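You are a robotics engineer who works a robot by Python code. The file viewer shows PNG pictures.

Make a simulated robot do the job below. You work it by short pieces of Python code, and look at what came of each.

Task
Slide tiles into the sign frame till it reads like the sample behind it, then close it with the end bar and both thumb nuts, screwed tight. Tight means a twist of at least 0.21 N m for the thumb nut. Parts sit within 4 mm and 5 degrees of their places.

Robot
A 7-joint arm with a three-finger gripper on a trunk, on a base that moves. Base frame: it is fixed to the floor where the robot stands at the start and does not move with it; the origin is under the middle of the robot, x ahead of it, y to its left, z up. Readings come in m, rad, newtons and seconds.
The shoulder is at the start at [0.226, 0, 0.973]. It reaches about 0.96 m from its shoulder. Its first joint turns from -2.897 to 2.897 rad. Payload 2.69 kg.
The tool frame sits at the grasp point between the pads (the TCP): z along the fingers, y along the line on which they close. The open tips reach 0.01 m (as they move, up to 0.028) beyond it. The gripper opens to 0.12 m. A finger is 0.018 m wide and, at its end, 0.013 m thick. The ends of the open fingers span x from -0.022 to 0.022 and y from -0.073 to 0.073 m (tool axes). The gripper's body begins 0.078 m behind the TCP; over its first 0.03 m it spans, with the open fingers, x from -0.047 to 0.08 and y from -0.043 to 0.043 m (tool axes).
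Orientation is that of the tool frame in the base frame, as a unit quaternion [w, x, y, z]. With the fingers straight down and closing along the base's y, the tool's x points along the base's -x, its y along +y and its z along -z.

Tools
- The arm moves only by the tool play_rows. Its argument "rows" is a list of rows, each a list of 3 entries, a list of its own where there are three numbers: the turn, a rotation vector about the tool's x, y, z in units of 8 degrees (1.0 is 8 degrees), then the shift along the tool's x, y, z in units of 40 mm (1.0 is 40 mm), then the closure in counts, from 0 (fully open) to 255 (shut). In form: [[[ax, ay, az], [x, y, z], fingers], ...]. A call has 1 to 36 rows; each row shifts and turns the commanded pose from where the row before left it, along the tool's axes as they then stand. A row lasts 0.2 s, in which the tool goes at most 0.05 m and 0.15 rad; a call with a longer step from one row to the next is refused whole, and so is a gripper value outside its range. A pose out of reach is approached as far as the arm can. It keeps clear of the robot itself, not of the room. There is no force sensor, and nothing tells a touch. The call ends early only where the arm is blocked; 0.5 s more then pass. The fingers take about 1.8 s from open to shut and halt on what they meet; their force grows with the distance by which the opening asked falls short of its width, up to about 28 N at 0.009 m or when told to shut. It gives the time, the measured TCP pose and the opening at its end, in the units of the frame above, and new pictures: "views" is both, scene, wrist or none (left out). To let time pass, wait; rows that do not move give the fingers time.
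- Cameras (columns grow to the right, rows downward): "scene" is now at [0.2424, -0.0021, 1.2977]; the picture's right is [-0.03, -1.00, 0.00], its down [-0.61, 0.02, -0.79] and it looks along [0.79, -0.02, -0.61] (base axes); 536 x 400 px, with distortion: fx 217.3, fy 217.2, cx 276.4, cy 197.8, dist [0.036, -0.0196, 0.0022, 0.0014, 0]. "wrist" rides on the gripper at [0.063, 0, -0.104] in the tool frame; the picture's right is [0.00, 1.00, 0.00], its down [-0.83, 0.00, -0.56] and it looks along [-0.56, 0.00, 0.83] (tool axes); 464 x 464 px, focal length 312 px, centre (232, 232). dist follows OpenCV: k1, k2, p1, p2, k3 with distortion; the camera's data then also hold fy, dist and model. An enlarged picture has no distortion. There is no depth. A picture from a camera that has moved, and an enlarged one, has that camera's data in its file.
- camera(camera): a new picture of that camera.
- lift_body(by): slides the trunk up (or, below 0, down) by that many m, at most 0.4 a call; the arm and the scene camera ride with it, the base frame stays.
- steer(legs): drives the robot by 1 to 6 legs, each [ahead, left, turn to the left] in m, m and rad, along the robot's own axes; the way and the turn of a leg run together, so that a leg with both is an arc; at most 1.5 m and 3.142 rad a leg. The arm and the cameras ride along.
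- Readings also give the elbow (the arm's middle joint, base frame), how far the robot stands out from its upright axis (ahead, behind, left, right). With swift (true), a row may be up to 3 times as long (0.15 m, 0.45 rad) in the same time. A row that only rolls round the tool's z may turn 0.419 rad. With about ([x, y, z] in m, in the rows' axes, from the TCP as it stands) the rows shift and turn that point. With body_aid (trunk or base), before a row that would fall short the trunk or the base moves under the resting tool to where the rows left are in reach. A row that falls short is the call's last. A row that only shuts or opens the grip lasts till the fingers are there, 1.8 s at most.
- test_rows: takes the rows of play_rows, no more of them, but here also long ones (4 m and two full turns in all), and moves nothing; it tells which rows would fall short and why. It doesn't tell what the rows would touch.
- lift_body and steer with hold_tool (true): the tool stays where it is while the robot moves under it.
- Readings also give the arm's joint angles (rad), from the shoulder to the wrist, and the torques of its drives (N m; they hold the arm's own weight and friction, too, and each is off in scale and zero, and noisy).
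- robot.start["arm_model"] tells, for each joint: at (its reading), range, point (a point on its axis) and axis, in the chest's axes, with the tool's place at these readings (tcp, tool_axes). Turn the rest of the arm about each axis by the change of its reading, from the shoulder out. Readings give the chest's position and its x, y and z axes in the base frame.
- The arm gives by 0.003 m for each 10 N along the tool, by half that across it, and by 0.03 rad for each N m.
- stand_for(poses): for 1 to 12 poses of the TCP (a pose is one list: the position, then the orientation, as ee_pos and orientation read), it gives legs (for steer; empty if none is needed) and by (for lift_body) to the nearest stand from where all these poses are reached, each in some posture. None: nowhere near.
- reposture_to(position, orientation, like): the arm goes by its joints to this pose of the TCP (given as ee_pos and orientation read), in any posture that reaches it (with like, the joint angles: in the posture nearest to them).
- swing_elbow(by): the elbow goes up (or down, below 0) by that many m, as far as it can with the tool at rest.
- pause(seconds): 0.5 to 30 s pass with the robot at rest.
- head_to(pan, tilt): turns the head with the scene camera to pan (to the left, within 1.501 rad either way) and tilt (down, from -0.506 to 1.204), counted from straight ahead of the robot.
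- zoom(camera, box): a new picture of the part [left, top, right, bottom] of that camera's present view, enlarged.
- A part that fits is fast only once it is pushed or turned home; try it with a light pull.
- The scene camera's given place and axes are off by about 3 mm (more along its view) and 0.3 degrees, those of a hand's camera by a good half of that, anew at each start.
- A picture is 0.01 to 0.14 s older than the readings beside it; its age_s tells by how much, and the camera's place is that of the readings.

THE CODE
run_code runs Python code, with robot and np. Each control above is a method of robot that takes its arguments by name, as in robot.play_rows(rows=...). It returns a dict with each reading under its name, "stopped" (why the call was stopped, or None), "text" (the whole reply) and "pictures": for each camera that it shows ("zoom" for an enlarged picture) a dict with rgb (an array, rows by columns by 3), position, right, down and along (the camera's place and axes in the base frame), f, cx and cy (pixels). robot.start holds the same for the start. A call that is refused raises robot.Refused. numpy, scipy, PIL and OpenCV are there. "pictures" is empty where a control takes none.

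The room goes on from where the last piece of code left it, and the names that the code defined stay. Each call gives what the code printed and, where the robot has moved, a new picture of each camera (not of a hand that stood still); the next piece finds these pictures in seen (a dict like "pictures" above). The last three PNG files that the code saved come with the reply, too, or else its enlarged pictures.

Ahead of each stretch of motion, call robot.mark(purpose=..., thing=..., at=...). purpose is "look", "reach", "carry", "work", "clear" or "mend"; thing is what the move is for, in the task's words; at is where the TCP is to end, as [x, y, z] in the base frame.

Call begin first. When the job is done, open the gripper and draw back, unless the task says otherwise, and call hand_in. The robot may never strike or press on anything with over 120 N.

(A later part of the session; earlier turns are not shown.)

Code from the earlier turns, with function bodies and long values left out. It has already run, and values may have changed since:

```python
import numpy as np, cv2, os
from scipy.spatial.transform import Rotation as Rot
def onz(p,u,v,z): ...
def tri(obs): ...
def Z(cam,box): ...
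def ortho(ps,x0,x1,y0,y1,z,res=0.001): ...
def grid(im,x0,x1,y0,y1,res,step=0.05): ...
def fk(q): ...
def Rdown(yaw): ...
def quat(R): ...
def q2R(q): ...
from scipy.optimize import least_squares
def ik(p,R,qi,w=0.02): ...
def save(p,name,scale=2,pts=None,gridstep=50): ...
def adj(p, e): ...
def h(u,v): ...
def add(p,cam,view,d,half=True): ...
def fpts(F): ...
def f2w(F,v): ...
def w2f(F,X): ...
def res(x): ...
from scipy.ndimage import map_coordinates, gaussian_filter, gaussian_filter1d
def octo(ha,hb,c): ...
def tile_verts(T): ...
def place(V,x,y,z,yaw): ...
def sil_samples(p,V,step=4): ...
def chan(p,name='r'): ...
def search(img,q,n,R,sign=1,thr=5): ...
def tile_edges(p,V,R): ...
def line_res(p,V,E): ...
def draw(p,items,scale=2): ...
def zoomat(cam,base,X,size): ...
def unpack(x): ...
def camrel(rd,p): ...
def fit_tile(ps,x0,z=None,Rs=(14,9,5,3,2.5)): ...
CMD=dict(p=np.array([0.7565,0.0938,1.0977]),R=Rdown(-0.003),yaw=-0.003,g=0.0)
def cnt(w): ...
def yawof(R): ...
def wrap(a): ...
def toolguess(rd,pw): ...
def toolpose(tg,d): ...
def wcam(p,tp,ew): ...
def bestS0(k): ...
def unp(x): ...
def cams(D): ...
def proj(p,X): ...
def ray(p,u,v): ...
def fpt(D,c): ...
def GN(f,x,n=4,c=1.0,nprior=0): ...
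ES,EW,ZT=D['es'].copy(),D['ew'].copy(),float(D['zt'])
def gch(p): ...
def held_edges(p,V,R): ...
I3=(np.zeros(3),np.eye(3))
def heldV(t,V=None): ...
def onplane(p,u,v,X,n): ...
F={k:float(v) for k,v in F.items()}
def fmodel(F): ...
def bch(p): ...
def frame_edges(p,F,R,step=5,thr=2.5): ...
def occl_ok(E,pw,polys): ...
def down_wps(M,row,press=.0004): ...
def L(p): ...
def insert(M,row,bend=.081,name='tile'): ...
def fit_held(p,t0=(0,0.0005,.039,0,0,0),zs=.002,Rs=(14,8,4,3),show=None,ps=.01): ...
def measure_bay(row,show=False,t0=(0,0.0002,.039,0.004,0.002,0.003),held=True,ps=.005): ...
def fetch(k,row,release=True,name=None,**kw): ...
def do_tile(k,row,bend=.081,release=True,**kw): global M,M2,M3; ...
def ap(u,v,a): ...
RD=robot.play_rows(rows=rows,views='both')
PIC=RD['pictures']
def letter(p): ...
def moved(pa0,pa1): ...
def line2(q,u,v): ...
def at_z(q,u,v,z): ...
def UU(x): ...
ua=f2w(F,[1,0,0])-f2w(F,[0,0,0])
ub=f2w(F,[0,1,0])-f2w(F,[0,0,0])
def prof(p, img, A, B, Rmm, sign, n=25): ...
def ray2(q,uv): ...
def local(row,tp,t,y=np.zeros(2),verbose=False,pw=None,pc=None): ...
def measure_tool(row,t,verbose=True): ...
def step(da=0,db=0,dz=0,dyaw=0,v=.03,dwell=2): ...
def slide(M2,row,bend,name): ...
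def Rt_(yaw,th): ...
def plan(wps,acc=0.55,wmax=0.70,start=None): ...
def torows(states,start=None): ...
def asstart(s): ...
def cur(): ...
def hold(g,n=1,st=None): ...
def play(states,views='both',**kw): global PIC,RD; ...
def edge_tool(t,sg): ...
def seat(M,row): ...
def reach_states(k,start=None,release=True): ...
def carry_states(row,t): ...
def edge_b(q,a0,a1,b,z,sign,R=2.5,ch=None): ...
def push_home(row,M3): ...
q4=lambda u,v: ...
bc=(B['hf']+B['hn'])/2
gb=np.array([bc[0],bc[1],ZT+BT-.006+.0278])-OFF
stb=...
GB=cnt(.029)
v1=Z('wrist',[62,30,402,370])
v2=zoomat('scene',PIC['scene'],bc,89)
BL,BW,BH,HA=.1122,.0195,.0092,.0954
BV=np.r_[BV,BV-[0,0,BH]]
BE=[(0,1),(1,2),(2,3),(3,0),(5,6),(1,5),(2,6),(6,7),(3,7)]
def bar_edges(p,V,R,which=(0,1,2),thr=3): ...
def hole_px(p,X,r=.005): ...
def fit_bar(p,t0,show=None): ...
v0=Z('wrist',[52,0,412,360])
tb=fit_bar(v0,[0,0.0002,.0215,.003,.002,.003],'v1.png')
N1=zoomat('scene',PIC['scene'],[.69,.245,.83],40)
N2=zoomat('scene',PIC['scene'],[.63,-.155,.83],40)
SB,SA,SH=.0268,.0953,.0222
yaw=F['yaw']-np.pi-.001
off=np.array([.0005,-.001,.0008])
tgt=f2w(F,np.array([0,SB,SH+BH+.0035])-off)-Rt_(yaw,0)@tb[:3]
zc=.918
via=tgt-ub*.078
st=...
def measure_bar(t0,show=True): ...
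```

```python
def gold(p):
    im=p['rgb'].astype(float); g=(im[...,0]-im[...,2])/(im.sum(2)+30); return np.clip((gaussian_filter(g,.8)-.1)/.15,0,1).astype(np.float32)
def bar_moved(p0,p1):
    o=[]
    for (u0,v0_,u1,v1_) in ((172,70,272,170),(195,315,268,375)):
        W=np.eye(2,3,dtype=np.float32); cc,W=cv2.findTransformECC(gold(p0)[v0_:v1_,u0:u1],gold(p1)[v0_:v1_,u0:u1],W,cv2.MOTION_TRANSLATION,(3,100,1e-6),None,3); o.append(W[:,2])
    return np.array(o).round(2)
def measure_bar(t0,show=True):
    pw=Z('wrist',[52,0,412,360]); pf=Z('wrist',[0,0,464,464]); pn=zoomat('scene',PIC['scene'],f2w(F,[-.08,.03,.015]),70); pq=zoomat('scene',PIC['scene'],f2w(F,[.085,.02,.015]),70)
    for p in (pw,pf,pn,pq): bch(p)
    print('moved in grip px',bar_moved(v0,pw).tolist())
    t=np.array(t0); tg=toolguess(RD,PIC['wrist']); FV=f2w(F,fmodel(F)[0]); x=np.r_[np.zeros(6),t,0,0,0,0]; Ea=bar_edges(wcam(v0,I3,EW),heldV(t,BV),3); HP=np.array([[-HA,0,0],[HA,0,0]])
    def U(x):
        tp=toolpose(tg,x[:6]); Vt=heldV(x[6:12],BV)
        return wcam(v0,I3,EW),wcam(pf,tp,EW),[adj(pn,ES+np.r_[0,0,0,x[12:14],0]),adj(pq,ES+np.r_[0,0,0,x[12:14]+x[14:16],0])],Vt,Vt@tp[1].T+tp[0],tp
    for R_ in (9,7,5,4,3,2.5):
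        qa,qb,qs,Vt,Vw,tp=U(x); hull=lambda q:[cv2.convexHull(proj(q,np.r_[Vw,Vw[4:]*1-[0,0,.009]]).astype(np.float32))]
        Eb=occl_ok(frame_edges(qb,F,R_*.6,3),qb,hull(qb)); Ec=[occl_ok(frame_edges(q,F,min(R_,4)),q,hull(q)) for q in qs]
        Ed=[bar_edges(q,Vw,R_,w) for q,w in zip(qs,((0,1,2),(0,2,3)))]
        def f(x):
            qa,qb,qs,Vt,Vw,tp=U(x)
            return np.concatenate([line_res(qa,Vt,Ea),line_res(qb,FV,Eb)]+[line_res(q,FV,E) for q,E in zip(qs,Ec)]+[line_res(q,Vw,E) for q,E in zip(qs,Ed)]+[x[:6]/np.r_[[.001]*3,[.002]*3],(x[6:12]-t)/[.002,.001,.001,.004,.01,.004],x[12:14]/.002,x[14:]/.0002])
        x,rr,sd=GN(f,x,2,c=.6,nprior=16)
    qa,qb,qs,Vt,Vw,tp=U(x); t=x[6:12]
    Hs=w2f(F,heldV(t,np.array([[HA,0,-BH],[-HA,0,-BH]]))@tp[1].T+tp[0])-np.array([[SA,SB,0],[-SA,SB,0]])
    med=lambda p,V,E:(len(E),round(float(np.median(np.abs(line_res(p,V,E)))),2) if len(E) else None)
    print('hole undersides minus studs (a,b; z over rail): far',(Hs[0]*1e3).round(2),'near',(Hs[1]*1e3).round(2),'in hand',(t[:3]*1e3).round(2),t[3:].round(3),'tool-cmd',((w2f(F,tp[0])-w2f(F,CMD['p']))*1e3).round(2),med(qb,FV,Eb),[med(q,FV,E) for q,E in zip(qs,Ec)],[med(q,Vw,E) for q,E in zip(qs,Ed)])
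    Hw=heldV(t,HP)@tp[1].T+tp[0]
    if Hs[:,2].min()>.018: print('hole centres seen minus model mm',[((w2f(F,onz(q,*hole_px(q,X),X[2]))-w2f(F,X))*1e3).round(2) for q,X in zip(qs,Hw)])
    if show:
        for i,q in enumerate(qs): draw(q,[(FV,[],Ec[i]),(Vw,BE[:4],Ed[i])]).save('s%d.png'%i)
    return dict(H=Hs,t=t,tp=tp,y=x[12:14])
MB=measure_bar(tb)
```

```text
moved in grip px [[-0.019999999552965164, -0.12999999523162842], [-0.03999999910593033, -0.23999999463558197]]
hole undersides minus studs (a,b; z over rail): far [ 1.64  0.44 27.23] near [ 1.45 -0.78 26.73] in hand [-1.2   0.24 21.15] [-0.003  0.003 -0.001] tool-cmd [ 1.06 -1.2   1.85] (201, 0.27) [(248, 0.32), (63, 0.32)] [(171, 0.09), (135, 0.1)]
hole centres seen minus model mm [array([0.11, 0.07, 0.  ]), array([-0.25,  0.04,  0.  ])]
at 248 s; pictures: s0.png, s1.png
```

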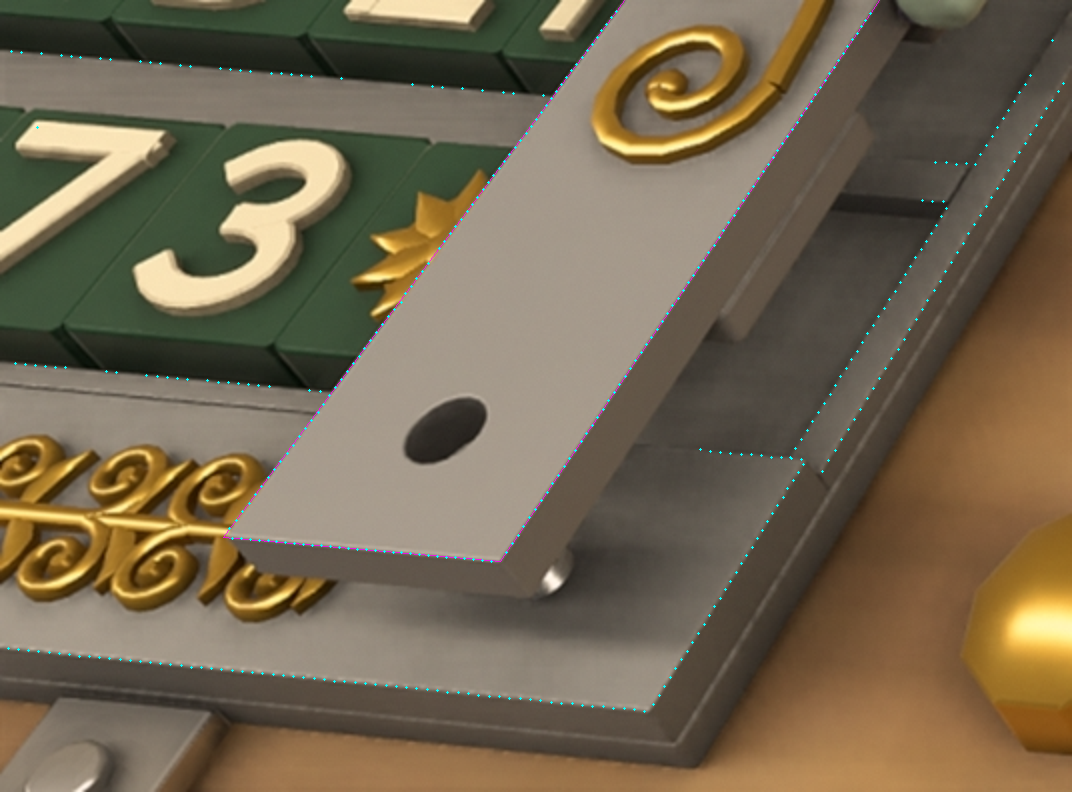

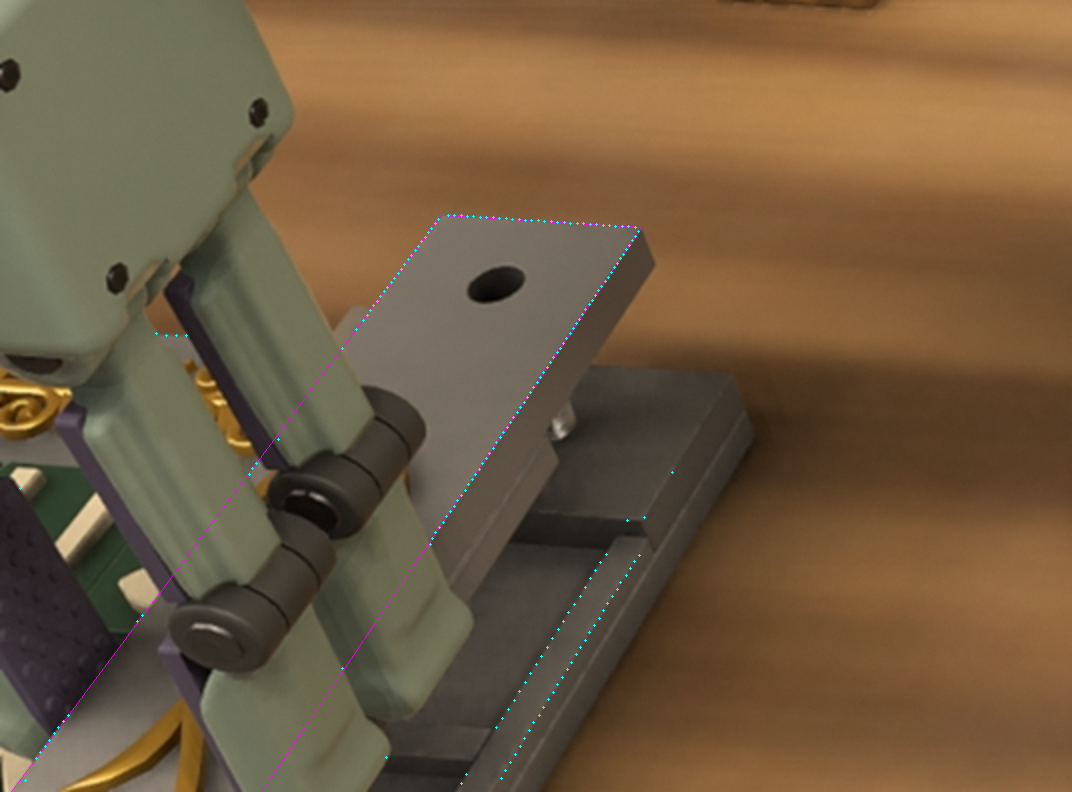

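```python
p1=CMD['p']-ua*.0016+ub*.0002; y1=CMD['yaw']-.0065
st=plan([dict(p=p1-[0,0,.0015],yaw=y1,v=.015,r=.0005),dict(p=p1-[0,0,.0082],v=.015)]); print(len(st))
play(st+hold(GB,2,st[-1])); MB=measure_bar(MB['t'])
```

```text
3
t 249.3 cmd [0.7989 0.3128 0.8825] read-cmd mm [ 1.5 -2.5  1.9] rot [0.006 0.002 0.001] w 0.0392 stopped None
moved in grip px [[-0.019999999552965164, -0.12999999523162842], [-0.05000000074505806, -0.27000001072883606]]
hole undersides minus studs (a,b; z over rail): far [ 0.44 -0.38 19.44] near [ 0.24  0.09 18.93] in hand [-1.23  0.24 21.15] [-0.005  0.003 -0.001] tool-cmd [ 1.49 -1.38  2.24] (218, 0.27) [(238, 0.38), (59, 0.41)] [(179, 0.1), (138, 0.1)]
hole centres seen minus model mm [array([0.09, 0.05, 0.  ]), array([-0.22,  0.05,  0.  ])]
at 249 s; pictures: scene, wrist, s0.png, s1.png
```

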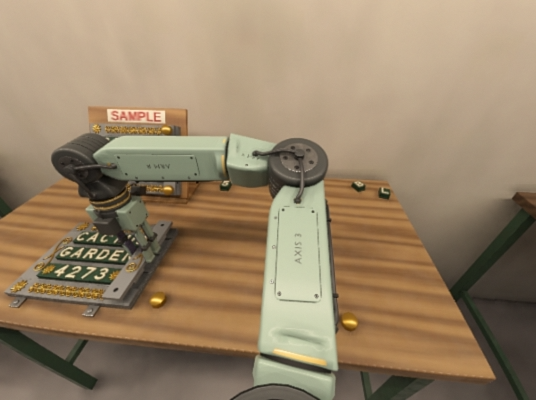

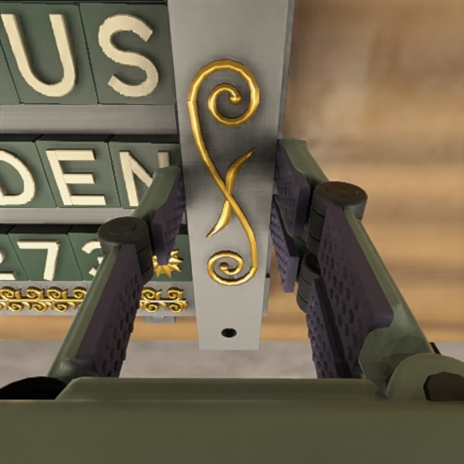

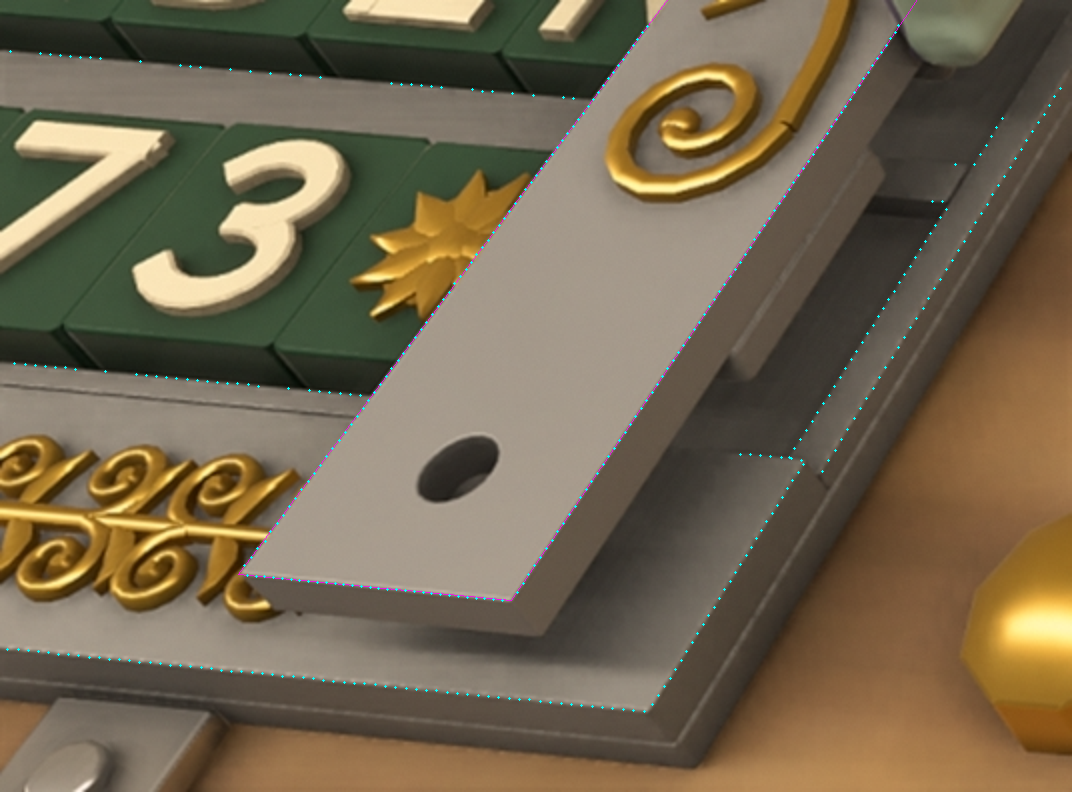

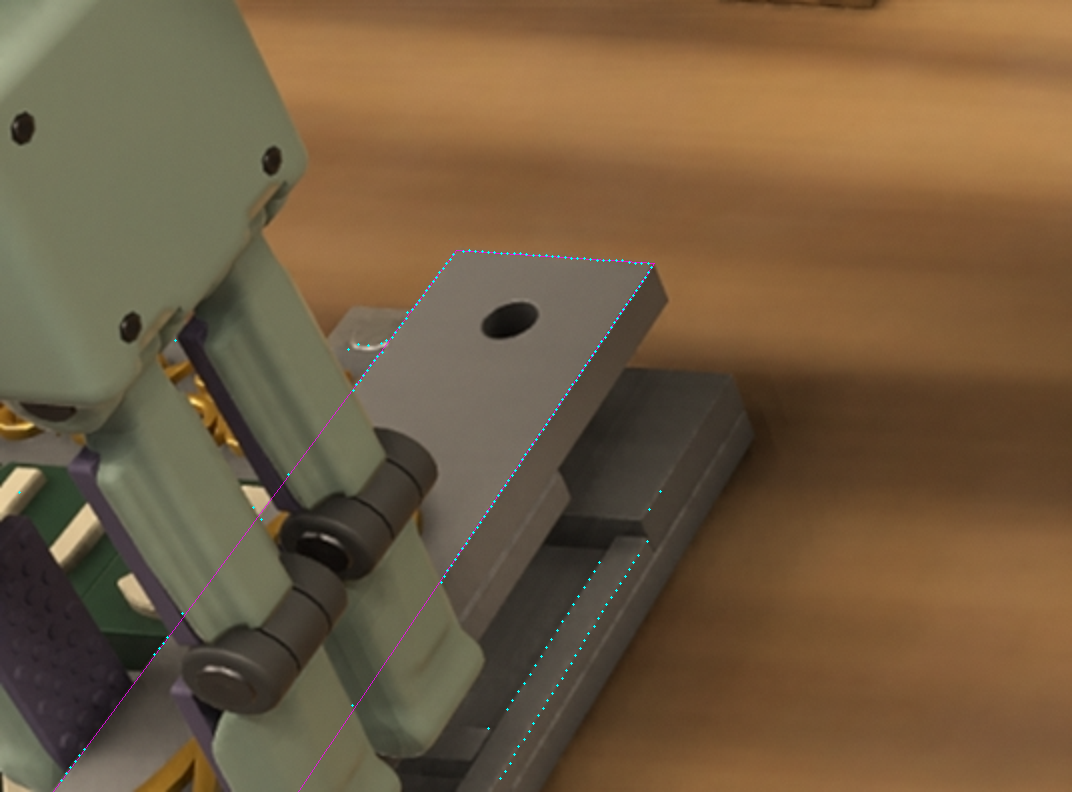

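```python
st=plan([dict(p=CMD['p']-[0,0,.0103]-ua*.0002,v=.025)])
play(st+hold(GB,1,st[-1])+hold(cnt(.045),2,st[-1]))
pn=zoomat('scene',PIC['scene'],f2w(F,[-.08,.03,.005]),70); pq=zoomat('scene',PIC['scene'],f2w(F,[.085,.02,.005]),70)
Vb=f2w(F,BV+[0,SB,BH]); e=ES+np.r_[0,0,0,MB['y'],0]
for i,p in enumerate((pn,pq)): draw(adj(p,e),[(Vb,BE[:4],None)]).save('s%d.png'%i)
```

```text
t 250.8 cmd [0.7987 0.3128 0.8722] read-cmd mm [-0.5 -1.9  4.6] rot [-0.002  0.004  0.003] w 0.0447 stopped None
at 251 s; pictures: scene, wrist, s0.png, s1.png
```

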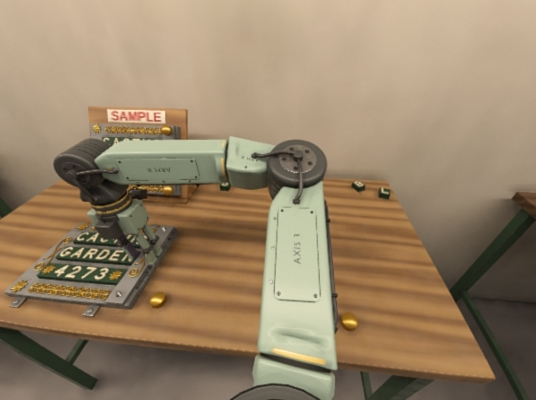

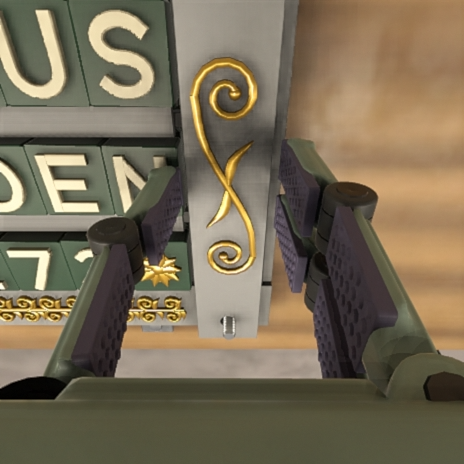

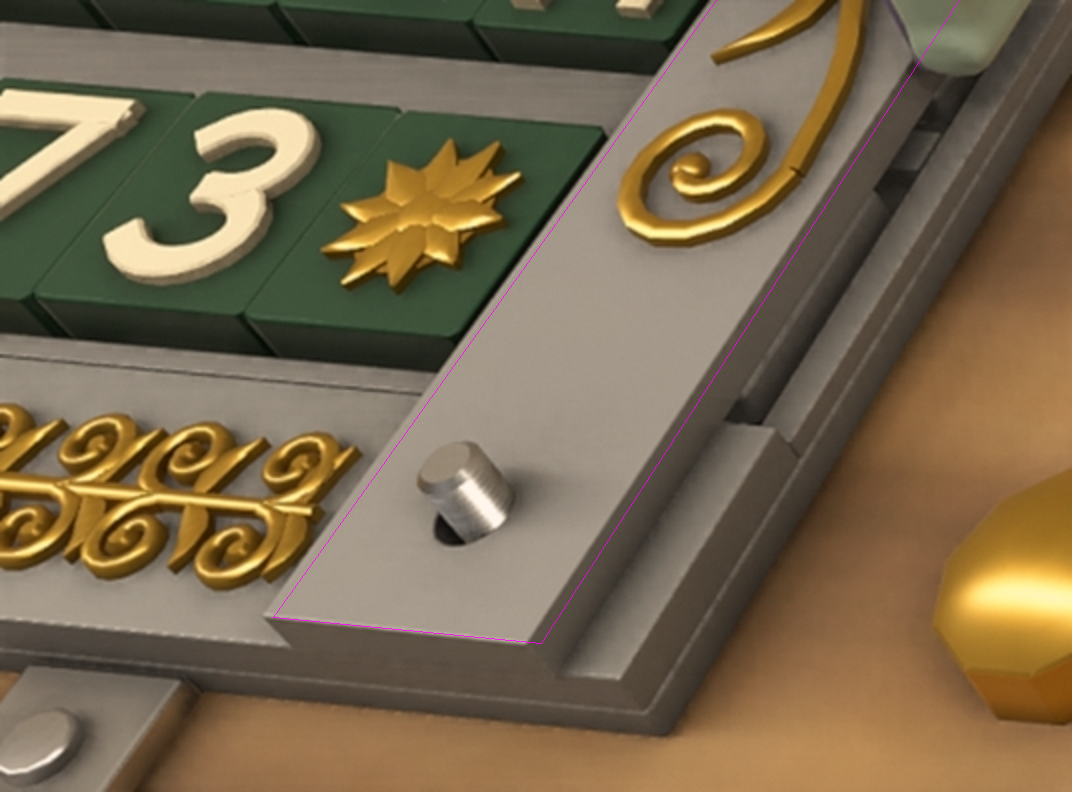

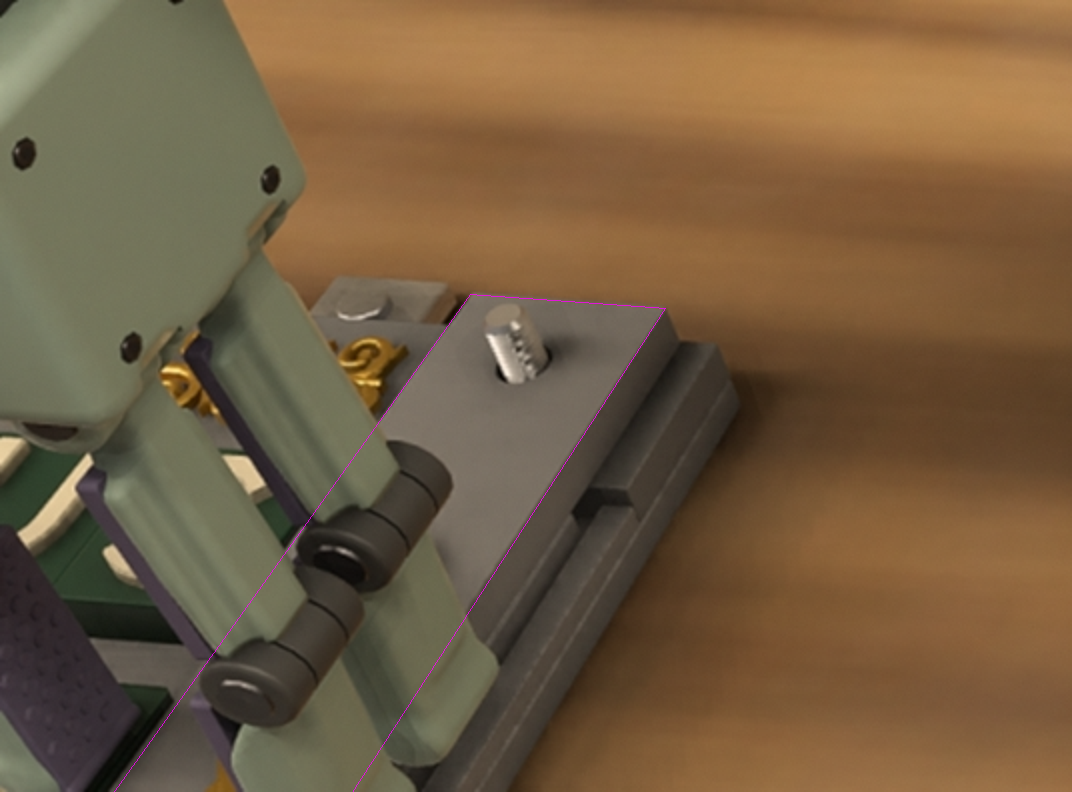

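```python
def nutV(R,hh,ph): 
    a=ph-np.arange(10)*np.pi/5; return np.r_[np.c_[R*np.cos(a),R*np.sin(a),np.full(10,hh)],np.c_[R*np.cos(a),R*np.sin(a),np.zeros(10)]]
NP={1:(N1,dict(enumerate([(593,138),(708,147),(770,225),(746,335),(650,443),(517,508),(401,496),(342,413),(368,302),(463,197)]))|{12:(816,302),13:(799,417),14:(705,532),15:(574,597),16:(457,583)},(.69,.245)),
    2:(N2,dict(enumerate([(529,69),(660,118),(762,232),(790,370),(731,476),(609,512),(476,458),(378,341),(354,205),(413,100)]))|{18:(321,285),17:(342,420),16:(438,541),15:(571,596),14:(693,559)},(.63,-.155))}
NUT={}
for k,(p,dct,xy) in NP.items():
    q=adj(p,ES); idx=list(dct); uv=np.array([h(*dct[i]) for i in idx])
    s=least_squares(lambda x:(proj(q,nutV(x[2],x[3],x[4])[idx]+[x[0],x[1],ZT])-uv).ravel(),[*xy,.017,.013,0.],x_scale=[.001]*4+[.05]); NUT[k]=s.x
    print(k,s.x,s.fun.std(), 'across flats',2*s.x[2]*np.cos(np.pi/10), w2f(F,[s.x[0],s.x[1],ZT]))
print(RD['text'])
sm=Z('scene',[150,110,200,200]); 
```

```text
1 [0.6993 0.2468 0.0159 0.0136 0.1898] 1.0814783166531128 across flats 0.030214265981810595 [-0.0902 -0.05   -0.016 ]
2 [ 0.6392 -0.1583  0.0159  0.0139 -0.1075] 0.6840383404235832 across flats 0.030220922377293055 [-0.0975 -0.4595 -0.016 ]
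time: 250.8
ee_pos: [0.7982, 0.3109, 0.8768]
orientation: [0.001, 0.998, -0.067, -0.002]
gripper_width: 0.0447
joint angles: [0.232, 1.916, -1.487, 1.787, -1.213, 1.574, 1.7]
joint torques: [0.41, 14.38, 8.39, -1.43, 0.1, -0.26, -0.08]
elbow: [0.7637, -0.0482, 1.0947]
joints allow a turn about the tool's z of: [1.396, -4.712]
trunk travel left (down, up): [-0.55, 0.064]
robot x, y, heading: [0.2031, -0.0008, -0.007]
stands out: [0.683, 0.306, 0.361, 0.306]
chest position: [0.327, -0.003, 0.9734]
chest axes: [[1.0, -0.0069, 0.0002], [0.0069, 1.0, 0.0001], [-0.0002, -0.0001, 1.0]]
head pan, tilt: [-0.024, 0.658]
at 251 s; pictures: 723_zoom.png
```

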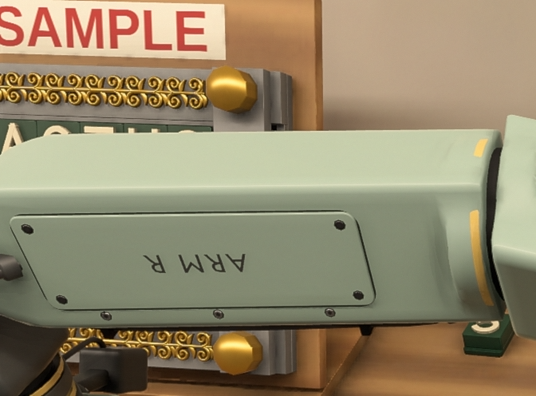

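```python
pw=Z('wrist',[52,0,412,360])
for p in (pw,pn,pq): bch(p)
tg=toolguess(RD,PIC['wrist']); FV=f2w(F,fmodel(F)[0]); x=np.r_[np.zeros(6),0,SB+.0006,BH,0,0,-.006,0,0]
def U(x):
    e=ES+np.r_[0,0,0,x[12:14],0]
    return [wcam(pw,toolpose(tg,x[:6]),EW),adj(pn,e),adj(pq,e)],f2w(F,BV@Rot.from_rotvec(x[9:12]).as_matrix().T+x[6:9])
for R_ in (8,6,4,3,2.5):
    qs,Vw=U(x); hull=lambda q:[cv2.convexHull(proj(q,Vw).astype(np.float32))]
    Ec=[occl_ok(frame_edges(q,F,min(R_,5),3),q,hull(q)) for q in qs]; Ed=[bar_edges(q,Vw,R_,w) for q,w in zip(qs,((0,1),(0,1,2),(0,2,3)))]
    def f(x):
        qs,Vw=U(x); return np.concatenate([line_res(q,FV,E) for q,E in zip(qs,Ec)]+[line_res(q,Vw,E) for q,E in zip(qs,Ed)]+[x[:6]/np.r_[[.001]*3,[.002]*3],x[9:11]/.005,x[12:]/.002])
    x,rr,sd=GN(f,x,2,c=.6,nprior=10)
print('bar in frame mm',x[6:9]*1e3,x[9:12],np.median(np.abs(rr)),'tool-cmd',(w2f(F,toolpose(tg,x[:6])[0])-w2f(F,CMD['p']))*1e3)
BARX=x[6:12].copy()
print([np.degrees(NUT[1][4])+18+36*k for k in range(10)],'closing axis now',np.degrees(CMD['yaw'])+90)
def flat_yaw(k,want):
    y0=NUT[k][4]+np.pi/10-np.pi/2; return y0+np.round((want-y0)/(np.pi/5))*np.pi/5
NZ=.004; GN_=cnt(.046)
yn=flat_yaw(1,CMD['yaw']+2.1); g1=np.array([NUT[1][0],NUT[1][1],ZT+NZ+.0278])-np.array([.0005,-.001,.0015])
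stn=plan([dict(p=np.r_[CMD['p'][:2],.905],yaw=CMD['yaw']+.25,r=.015,v=.15),dict(p=np.r_[g1[:2],.905],yaw=yn-.1,g=GN_,r=.025),dict(p=np.r_[g1[:2],.875],yaw=yn,r=.004,v=.12),dict(p=g1,v=.08)],wmax=.73)
print(len(stn),yn,robot.test_rows(rows=torows(stn))['text'])
```

```text
bar in frame mm [-0.8774 26.9754 10.2056] [-0.0062  0.0002 -0.0088] 0.18258821655816 tool-cmd [ 0.73   -1.2676  3.1616]
[np.float64(28.877050380099863), np.float64(64.87705038009986), np.float64(100.87705038009986), np.float64(136.87705038009986), np.float64(172.87705038009986), np.float64(208.87705038009986), np.float64(244.87705038009986), np.float64(280.8770503800999), np.float64(316.8770503800999), np.float64(352.8770503800999)] closing axis now -97.85725161606311
19 -1.0667967193978738 every row is in reach
at 251 s; pictures: scene, wrist, 724_zoom.png
```

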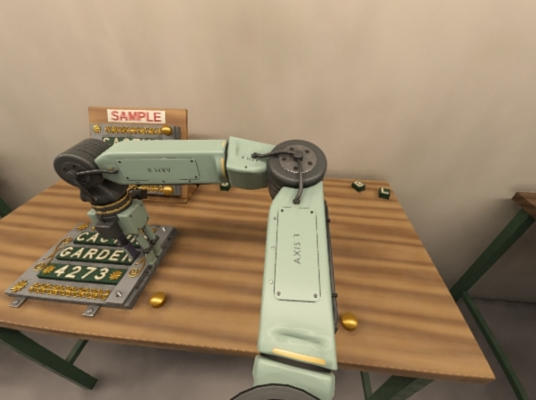

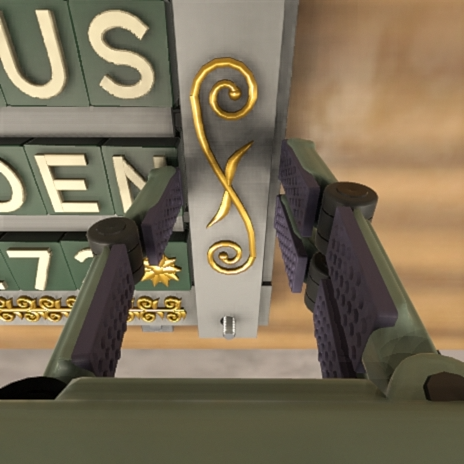

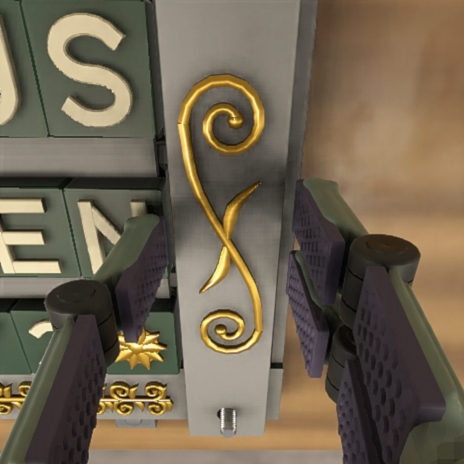

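```python
pz=zoomat('scene',PIC['scene'],f2w(F,[-.105,.02,.003]),30); save(pz,'pz.png')
qz=adj(pz,ES+np.r_[0,0,0,x[12:14],0]); Vw=U(x)[1]
print(proj(qz,Vw[[1,2]])*2, proj(qz,Vw[[1,2]]-[0,0,.0102])*2)
```

```text
[[104.3592 470.8497]
 [598.3015 521.8471]] [[168.969  539.347 ]
 [656.71   590.1323]]
at 251 s; pictures: pz.png
```

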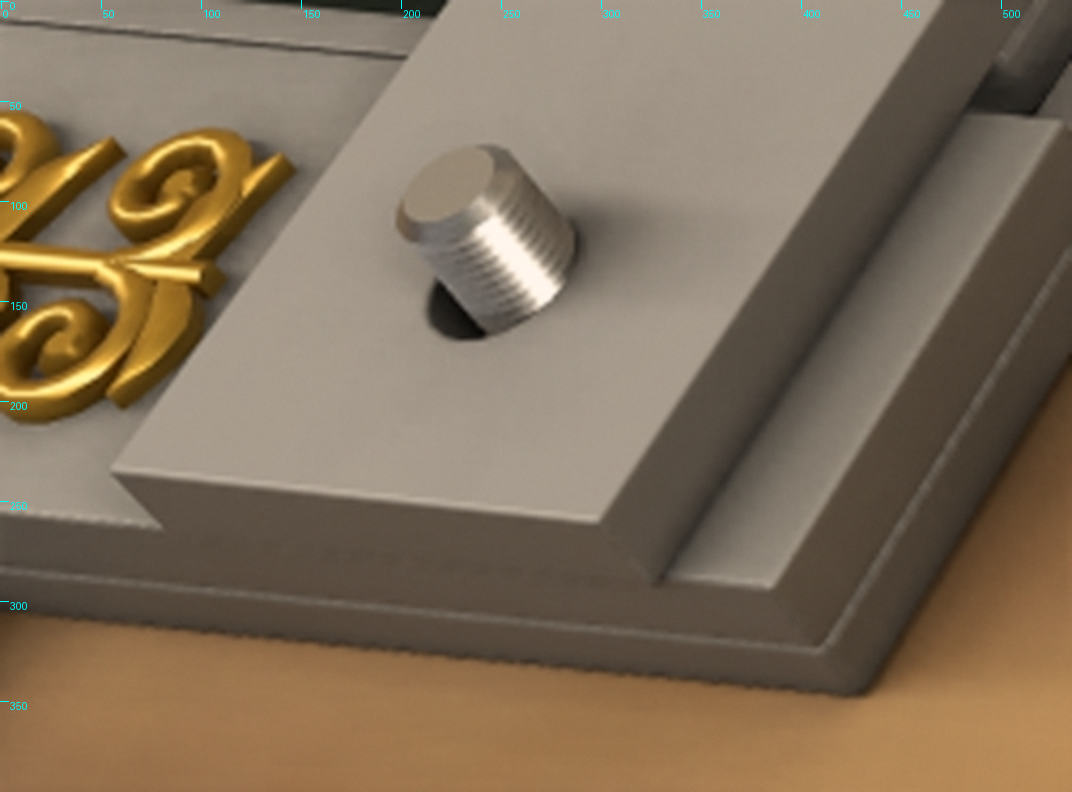

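```python
GNC=cnt(.024)
robot.mark(purpose='reach',thing='thumb nut',at=L(g1))
play(stn+hold(GN_,1,stn[-1])+hold(GNC,2,stn[-1])); print(RD['joint angles'],RD['joint torques'])
def goldch(p):
    if 'au' not in p:
        im=p['rgb'].astype(float); p['au']=gaussian_filter((im[...,0]+.3*im[...,1]-1.3*im[...,2])/(im.sum(2)+25)*300,.8)
    return p['au']
NE=[(k+i,k+(i+1)%10) for k in (0,10) for i in range(10)]+[(i,i+10) for i in range(10)]
def nut_edges(p,V,R):
    uv=proj(p,V); hull=cv2.convexHull(uv.astype(np.float32),returnPoints=False)[:,0]; cen=uv.mean(0); out=[]; rgb=p['rgb'].astype(int); H,W=rgb.shape[:2]
    for i,j in zip(hull,np.roll(hull,-1)):
        d=uv[j]-uv[i]; L_=np.linalg.norm(d)
        if L_<7: continue
        n=np.array([d[1],-d[0]])/L_; n*=np.sign((uv[i]-cen)@n)
        for t in np.linspace(3/L_,1-3/L_,int(L_/3)):
            m=search(goldch(p),uv[i]+t*d,n,R,-1,3)
            if m is None: continue
            a=(m-2.5*n).round().astype(int); c=rgb[a[1],a[0]]
            if c[2]>.5*c[0]+3: continue
            out.append((i,j,*m))
    return np.array(out).reshape(-1,4)
NV=nutV(.016,.014,np.pi/2+np.pi/10)
def fit_nut(p,t0=(0,.0002,.032,.002,.002,0),show='nut.png'):
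    pw=wcam(p,I3,EW); t=np.array(t0,float); t0=t.copy()
    for R_ in (16,10,6,3,3):
        E=nut_edges(pw,heldV(t,NV),R_)
        t,rr,sd=GN(lambda t:np.r_[line_res(pw,heldV(t,NV),E),(t-t0)/[.003,.002,.002,.005,.006,.1]],t,2,c=.7,nprior=6)
    if show: draw(pw,[(heldV(t,NV),NE,E)]).save(show)
    print('nut in hand',(t[:3]*1e3).round(2),t[3:].round(3),len(E),round(float(np.median(np.abs(rr))),2))
    return t
n0=Z('wrist',[152,120,312,280]); tn=fit_nut(n0)
save(zoomat('scene',PIC['scene'],[NUT[1][0],NUT[1][1],.84],60),'ns.png')
```

```text
t 255.9 cmd [0.6988 0.2478 0.8495] read-cmd mm [ 1.2 -0.3  3. ] rot [ 0.005  0.009 -0.005] w 0.0311 stopped None
[0.389, 1.731, -1.312, 2.21, -1.281, 1.67, -0.218] [0.37, 12.35, 8.25, -1.25, 0.17, -0.14, -0.05]
nut in hand [ 0.8   0.87 33.91] [-0.004  0.005 -0.006] 205 0.22
at 256 s; pictures: scene, wrist, nut.png, ns.png
```

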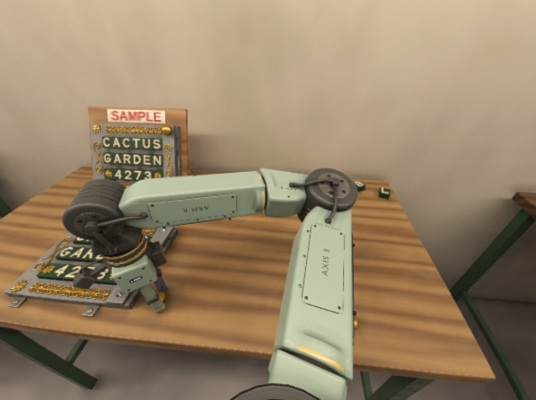

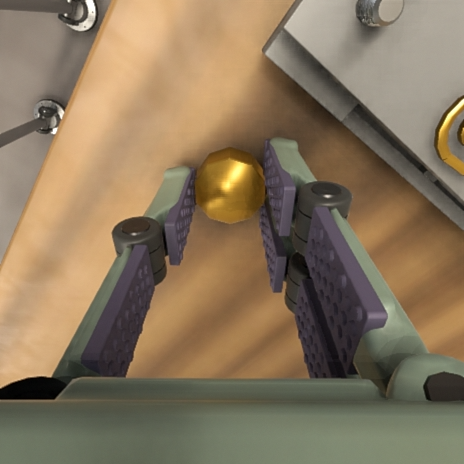

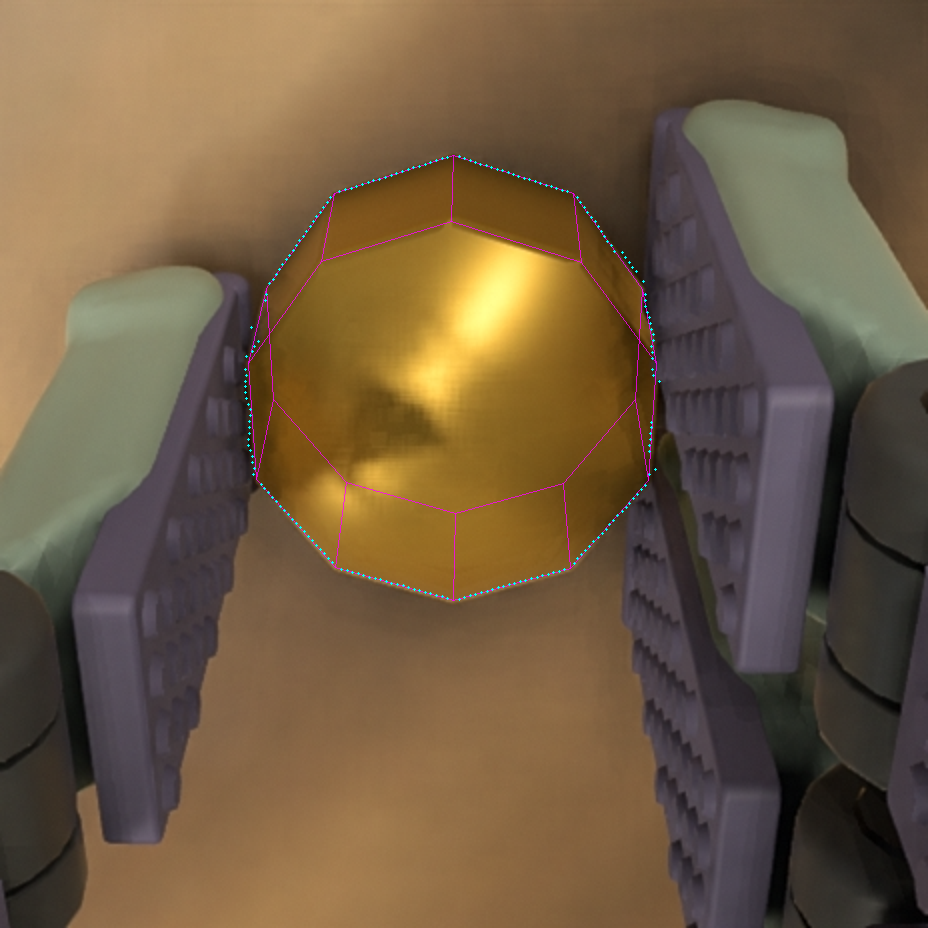

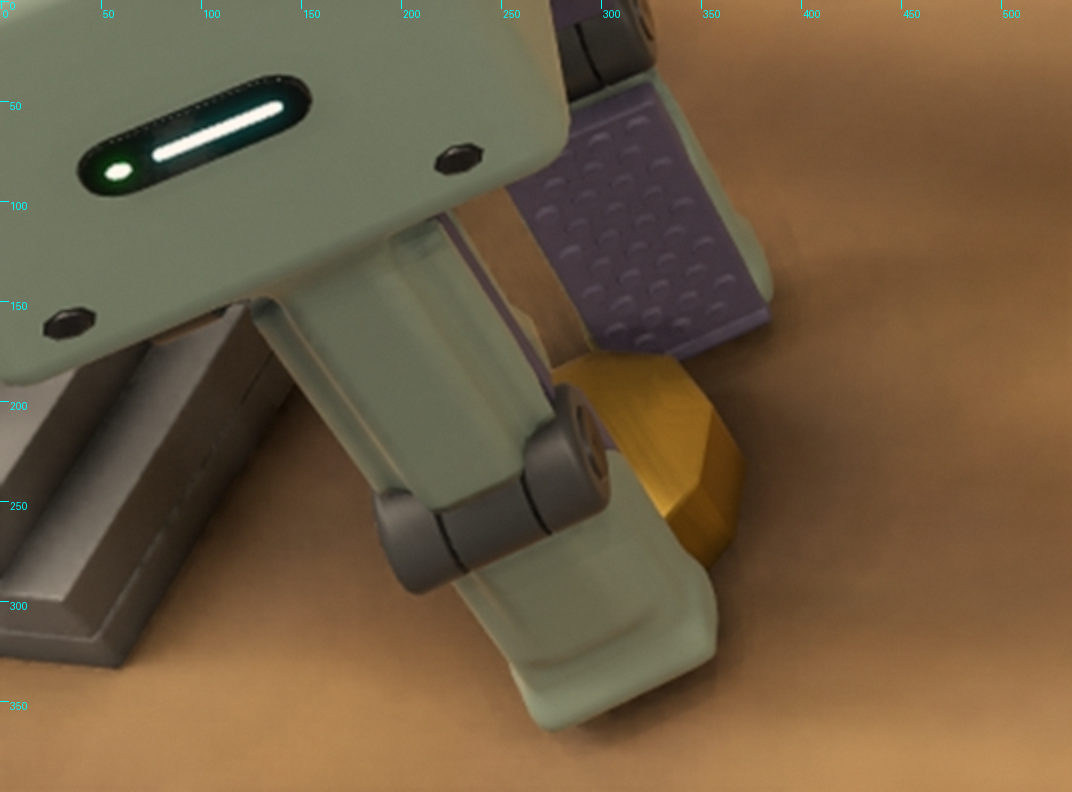

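```python
def nut_carry(sa,yaw,t,zc=.905):
    off=np.array([.0006,-.0008,.0022]); tgt=f2w(F,np.array([sa,SB,SH+.003])-off)-Rt_(yaw,0)@t[:3]; dy=yaw-CMD['yaw']
    return plan([dict(p=np.r_[CMD['p'][:2],zc],yaw=CMD['yaw']+.3*dy,r=.02),dict(p=np.r_[tgt[:2],zc],yaw=CMD['yaw']+.93*dy,r=.012),dict(p=tgt,yaw=yaw,v=.06)],wmax=.73)
st=nut_carry(-SA,1.48,tn); print(len(st),robot.test_rows(rows=torows(st))['text'])
robot.mark(purpose='carry',thing='thumb nut',at=L(st[-1][:3]-[0,0,.005]))
play(st+hold(GNC,2,st[-1])); print(RD['joint angles'],RD['joint torques'])
n1=Z('wrist',[152,120,312,280]); tn1=fit_nut(n1,tn,show=None)
save(zoomat('scene',PIC['scene'],f2w(F,[-SA,SB,.02]),50),'ns.png')
```

```text
20 every row is in reach
t 260.5 cmd [0.7046 0.3252 0.8921] read-cmd mm [ 2.5 -1.2  3.5] rot [ 0.002  0.004 -0.007] w 0.0311 stopped None
[0.143, 1.77, -1.278, 1.965, -1.265, 1.756, -2.742] [0.61, 13.83, 8.83, -1.33, 0.24, -0.24, -0.01]
nut in hand [ 0.63  0.96 34.1 ] [-0.012  0.006 -0.009] 190 0.3
at 261 s; pictures: scene, wrist, ns.png
```

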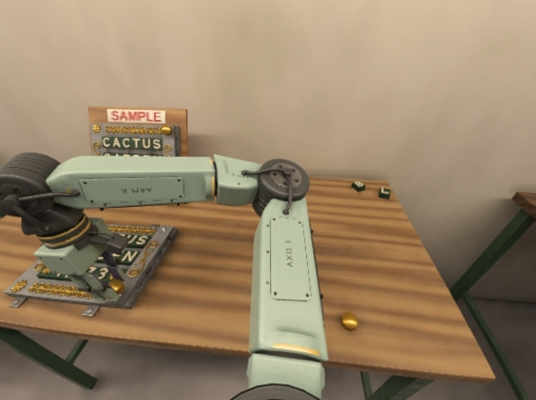

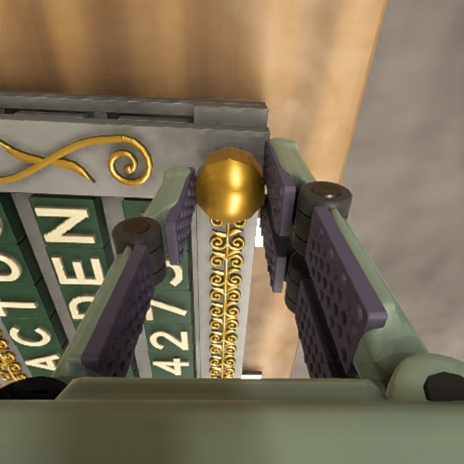

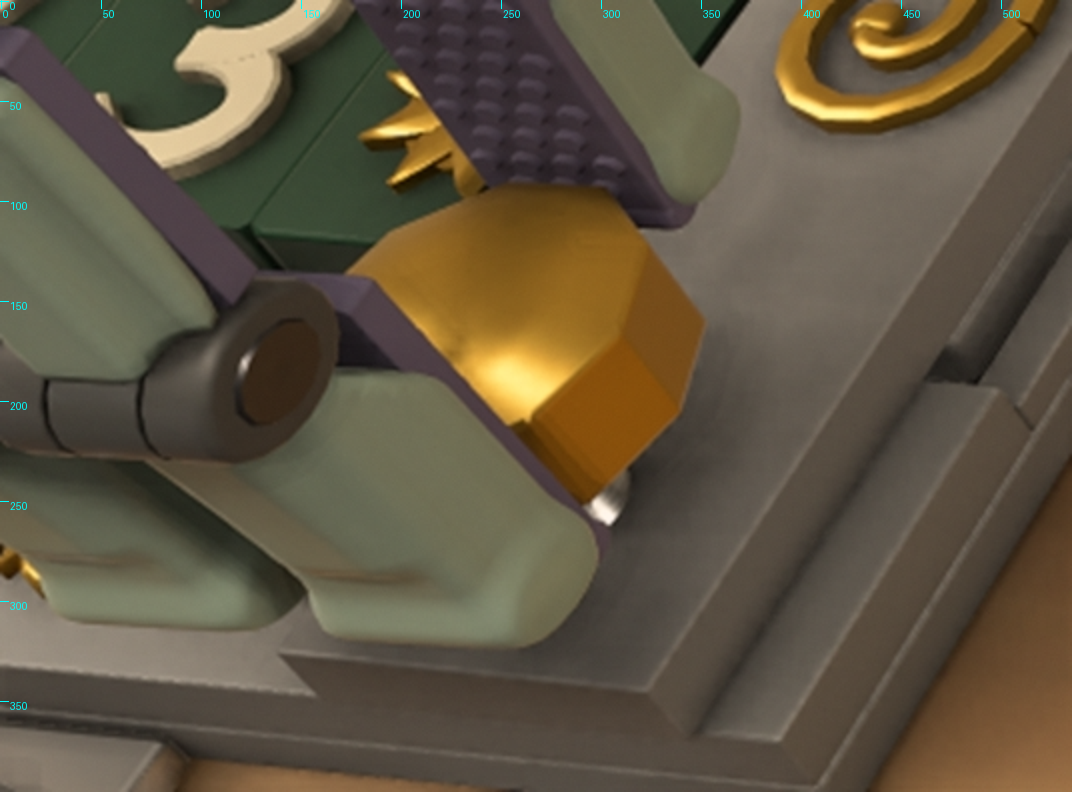

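```python
BARX[2]=.0098; BARX[3:5]=0; BARX[0]=-.0005; BARX[1]=.0271
def barW(bx=None):
    bx=BARX if bx is None else bx
    return f2w(F,BV@Rot.from_rotvec(bx[3:]).as_matrix().T+bx[:3])
def measure_nut(sa,t0,show=True,held=True):
    pa=Z('wrist',[152,120,312,280]); pb=Z('wrist',[20,0,444,424]); pc=zoomat('scene',PIC['scene'],f2w(F,[sa*.9,.025,.012]),70)
    for p in (pa,pb,pc): bch(p); goldch(p)
    t=fit_nut(pa,t0,show=None); tg=toolguess(RD,PIC['wrist']); FV=f2w(F,fmodel(F)[0]); x=np.r_[np.zeros(6),t,0,0,BARX]
    def U(x):
        tp=toolpose(tg,x[:6]); Vt=heldV(x[6:12],NV)
        return wcam(pa,I3,EW),wcam(pb,tp,EW),adj(pc,ES+np.r_[0,0,0,x[12:14],0]),Vt,Vt@tp[1].T+tp[0],barW(x[14:20]),tp
    for R_ in (7,5,4,3,2.5):
        qa,qb,qc,Vt,Vw,Vb,tp=U(x); hl=lambda q,*Vs:[cv2.convexHull(proj(q,V).astype(np.float32)) for V in Vs]
        Ea=nut_edges(qa,Vt,3); Ef=[occl_ok(frame_edges(q,F,R_*.8,3),q,hl(q,Vw,Vb)) for q in (qb,qc)]
        Eb=[occl_ok(bar_edges(q,Vb,R_*.8,(0,1,2,3)),q,hl(q,Vw)) for q in (qb,qc)]; En=nut_edges(qc,Vw,R_*1.3)
        def f(x):
            qa,qb,qc,Vt,Vw,Vb,tp=U(x)
            return np.concatenate([line_res(qa,Vt,Ea)*.6,line_res(qc,Vw,En)]+[line_res(q,FV,E) for q,E in zip((qb,qc),Ef)]+[line_res(q,Vb,E) for q,E in zip((qb,qc),Eb)]+[x[:6]/np.r_[[.001]*3,[.002]*3],(x[6:12]-t)/[.002,.001,.002,.005,.005,.05],x[12:14]/.002,(x[14:]-BARX)/[.0003,.0003,.0002,.002,.001,.002]])
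        x,rr,sd=GN(f,x,2,c=.6,nprior=20)
    qa,qb,qc,Vt,Vw,Vb,tp=U(x); t=x[6:12]; c=w2f(F,tp[0]+tp[1]@t[:3])-[sa,SB,0]
    ax=tp[1]@Rot.from_rotvec(t[3:]).as_matrix()@[0,0,-1]
    med=lambda p,V,E:(len(E),round(float(np.median(np.abs(line_res(p,V,E)))),2) if len(E) else None)
    print('nut base minus stud a,b; z over rail',(c*1e3).round(2),'axis',np.round([ax@ua,ax@ub],3),'in hand',(t[:3]*1e3).round(2),t[3:].round(3),'tool-cmd',((w2f(F,tp[0])-w2f(F,CMD['p']))*1e3).round(2),'bar',(x[14:17]*1e3).round(1),[med(q,FV,E) for q,E in zip((qb,qc),Ef)],[med(q,Vb,E) for q,E in zip((qb,qc),Eb)],med(qc,Vw,En))
    if show:
        draw(qb,[(FV,[],Ef[0]),(Vb,BE[:4],Eb[0])]).save('m1.png'); draw(qc,[(FV,[],Ef[1]),(Vb,[],Eb[1]),(Vw,NE,En)]).save('m2.png')
    return dict(c=c,t=t,tp=tp,pa=pa,y=x[12:14])
MN=measure_nut(-SA,tn)
```

```text
nut in hand [ 0.64  0.96 34.1 ] [-0.012  0.007 -0.008] 191 0.31
nut base minus stud a,b; z over rail [ 0.91  0.53 26.24] axis [0.021 0.009] in hand [ 0.71  0.97 33.9 ] [-0.014  0.006 -0.009] tool-cmd [ 1.85 -0.26  3.23] bar [-0.8 27.4  9.9] [(221, 0.25), (258, 0.31)] [(158, 0.25), (140, 0.13)] (75, 0.24)
at 261 s; pictures: m1.png, m2.png
```

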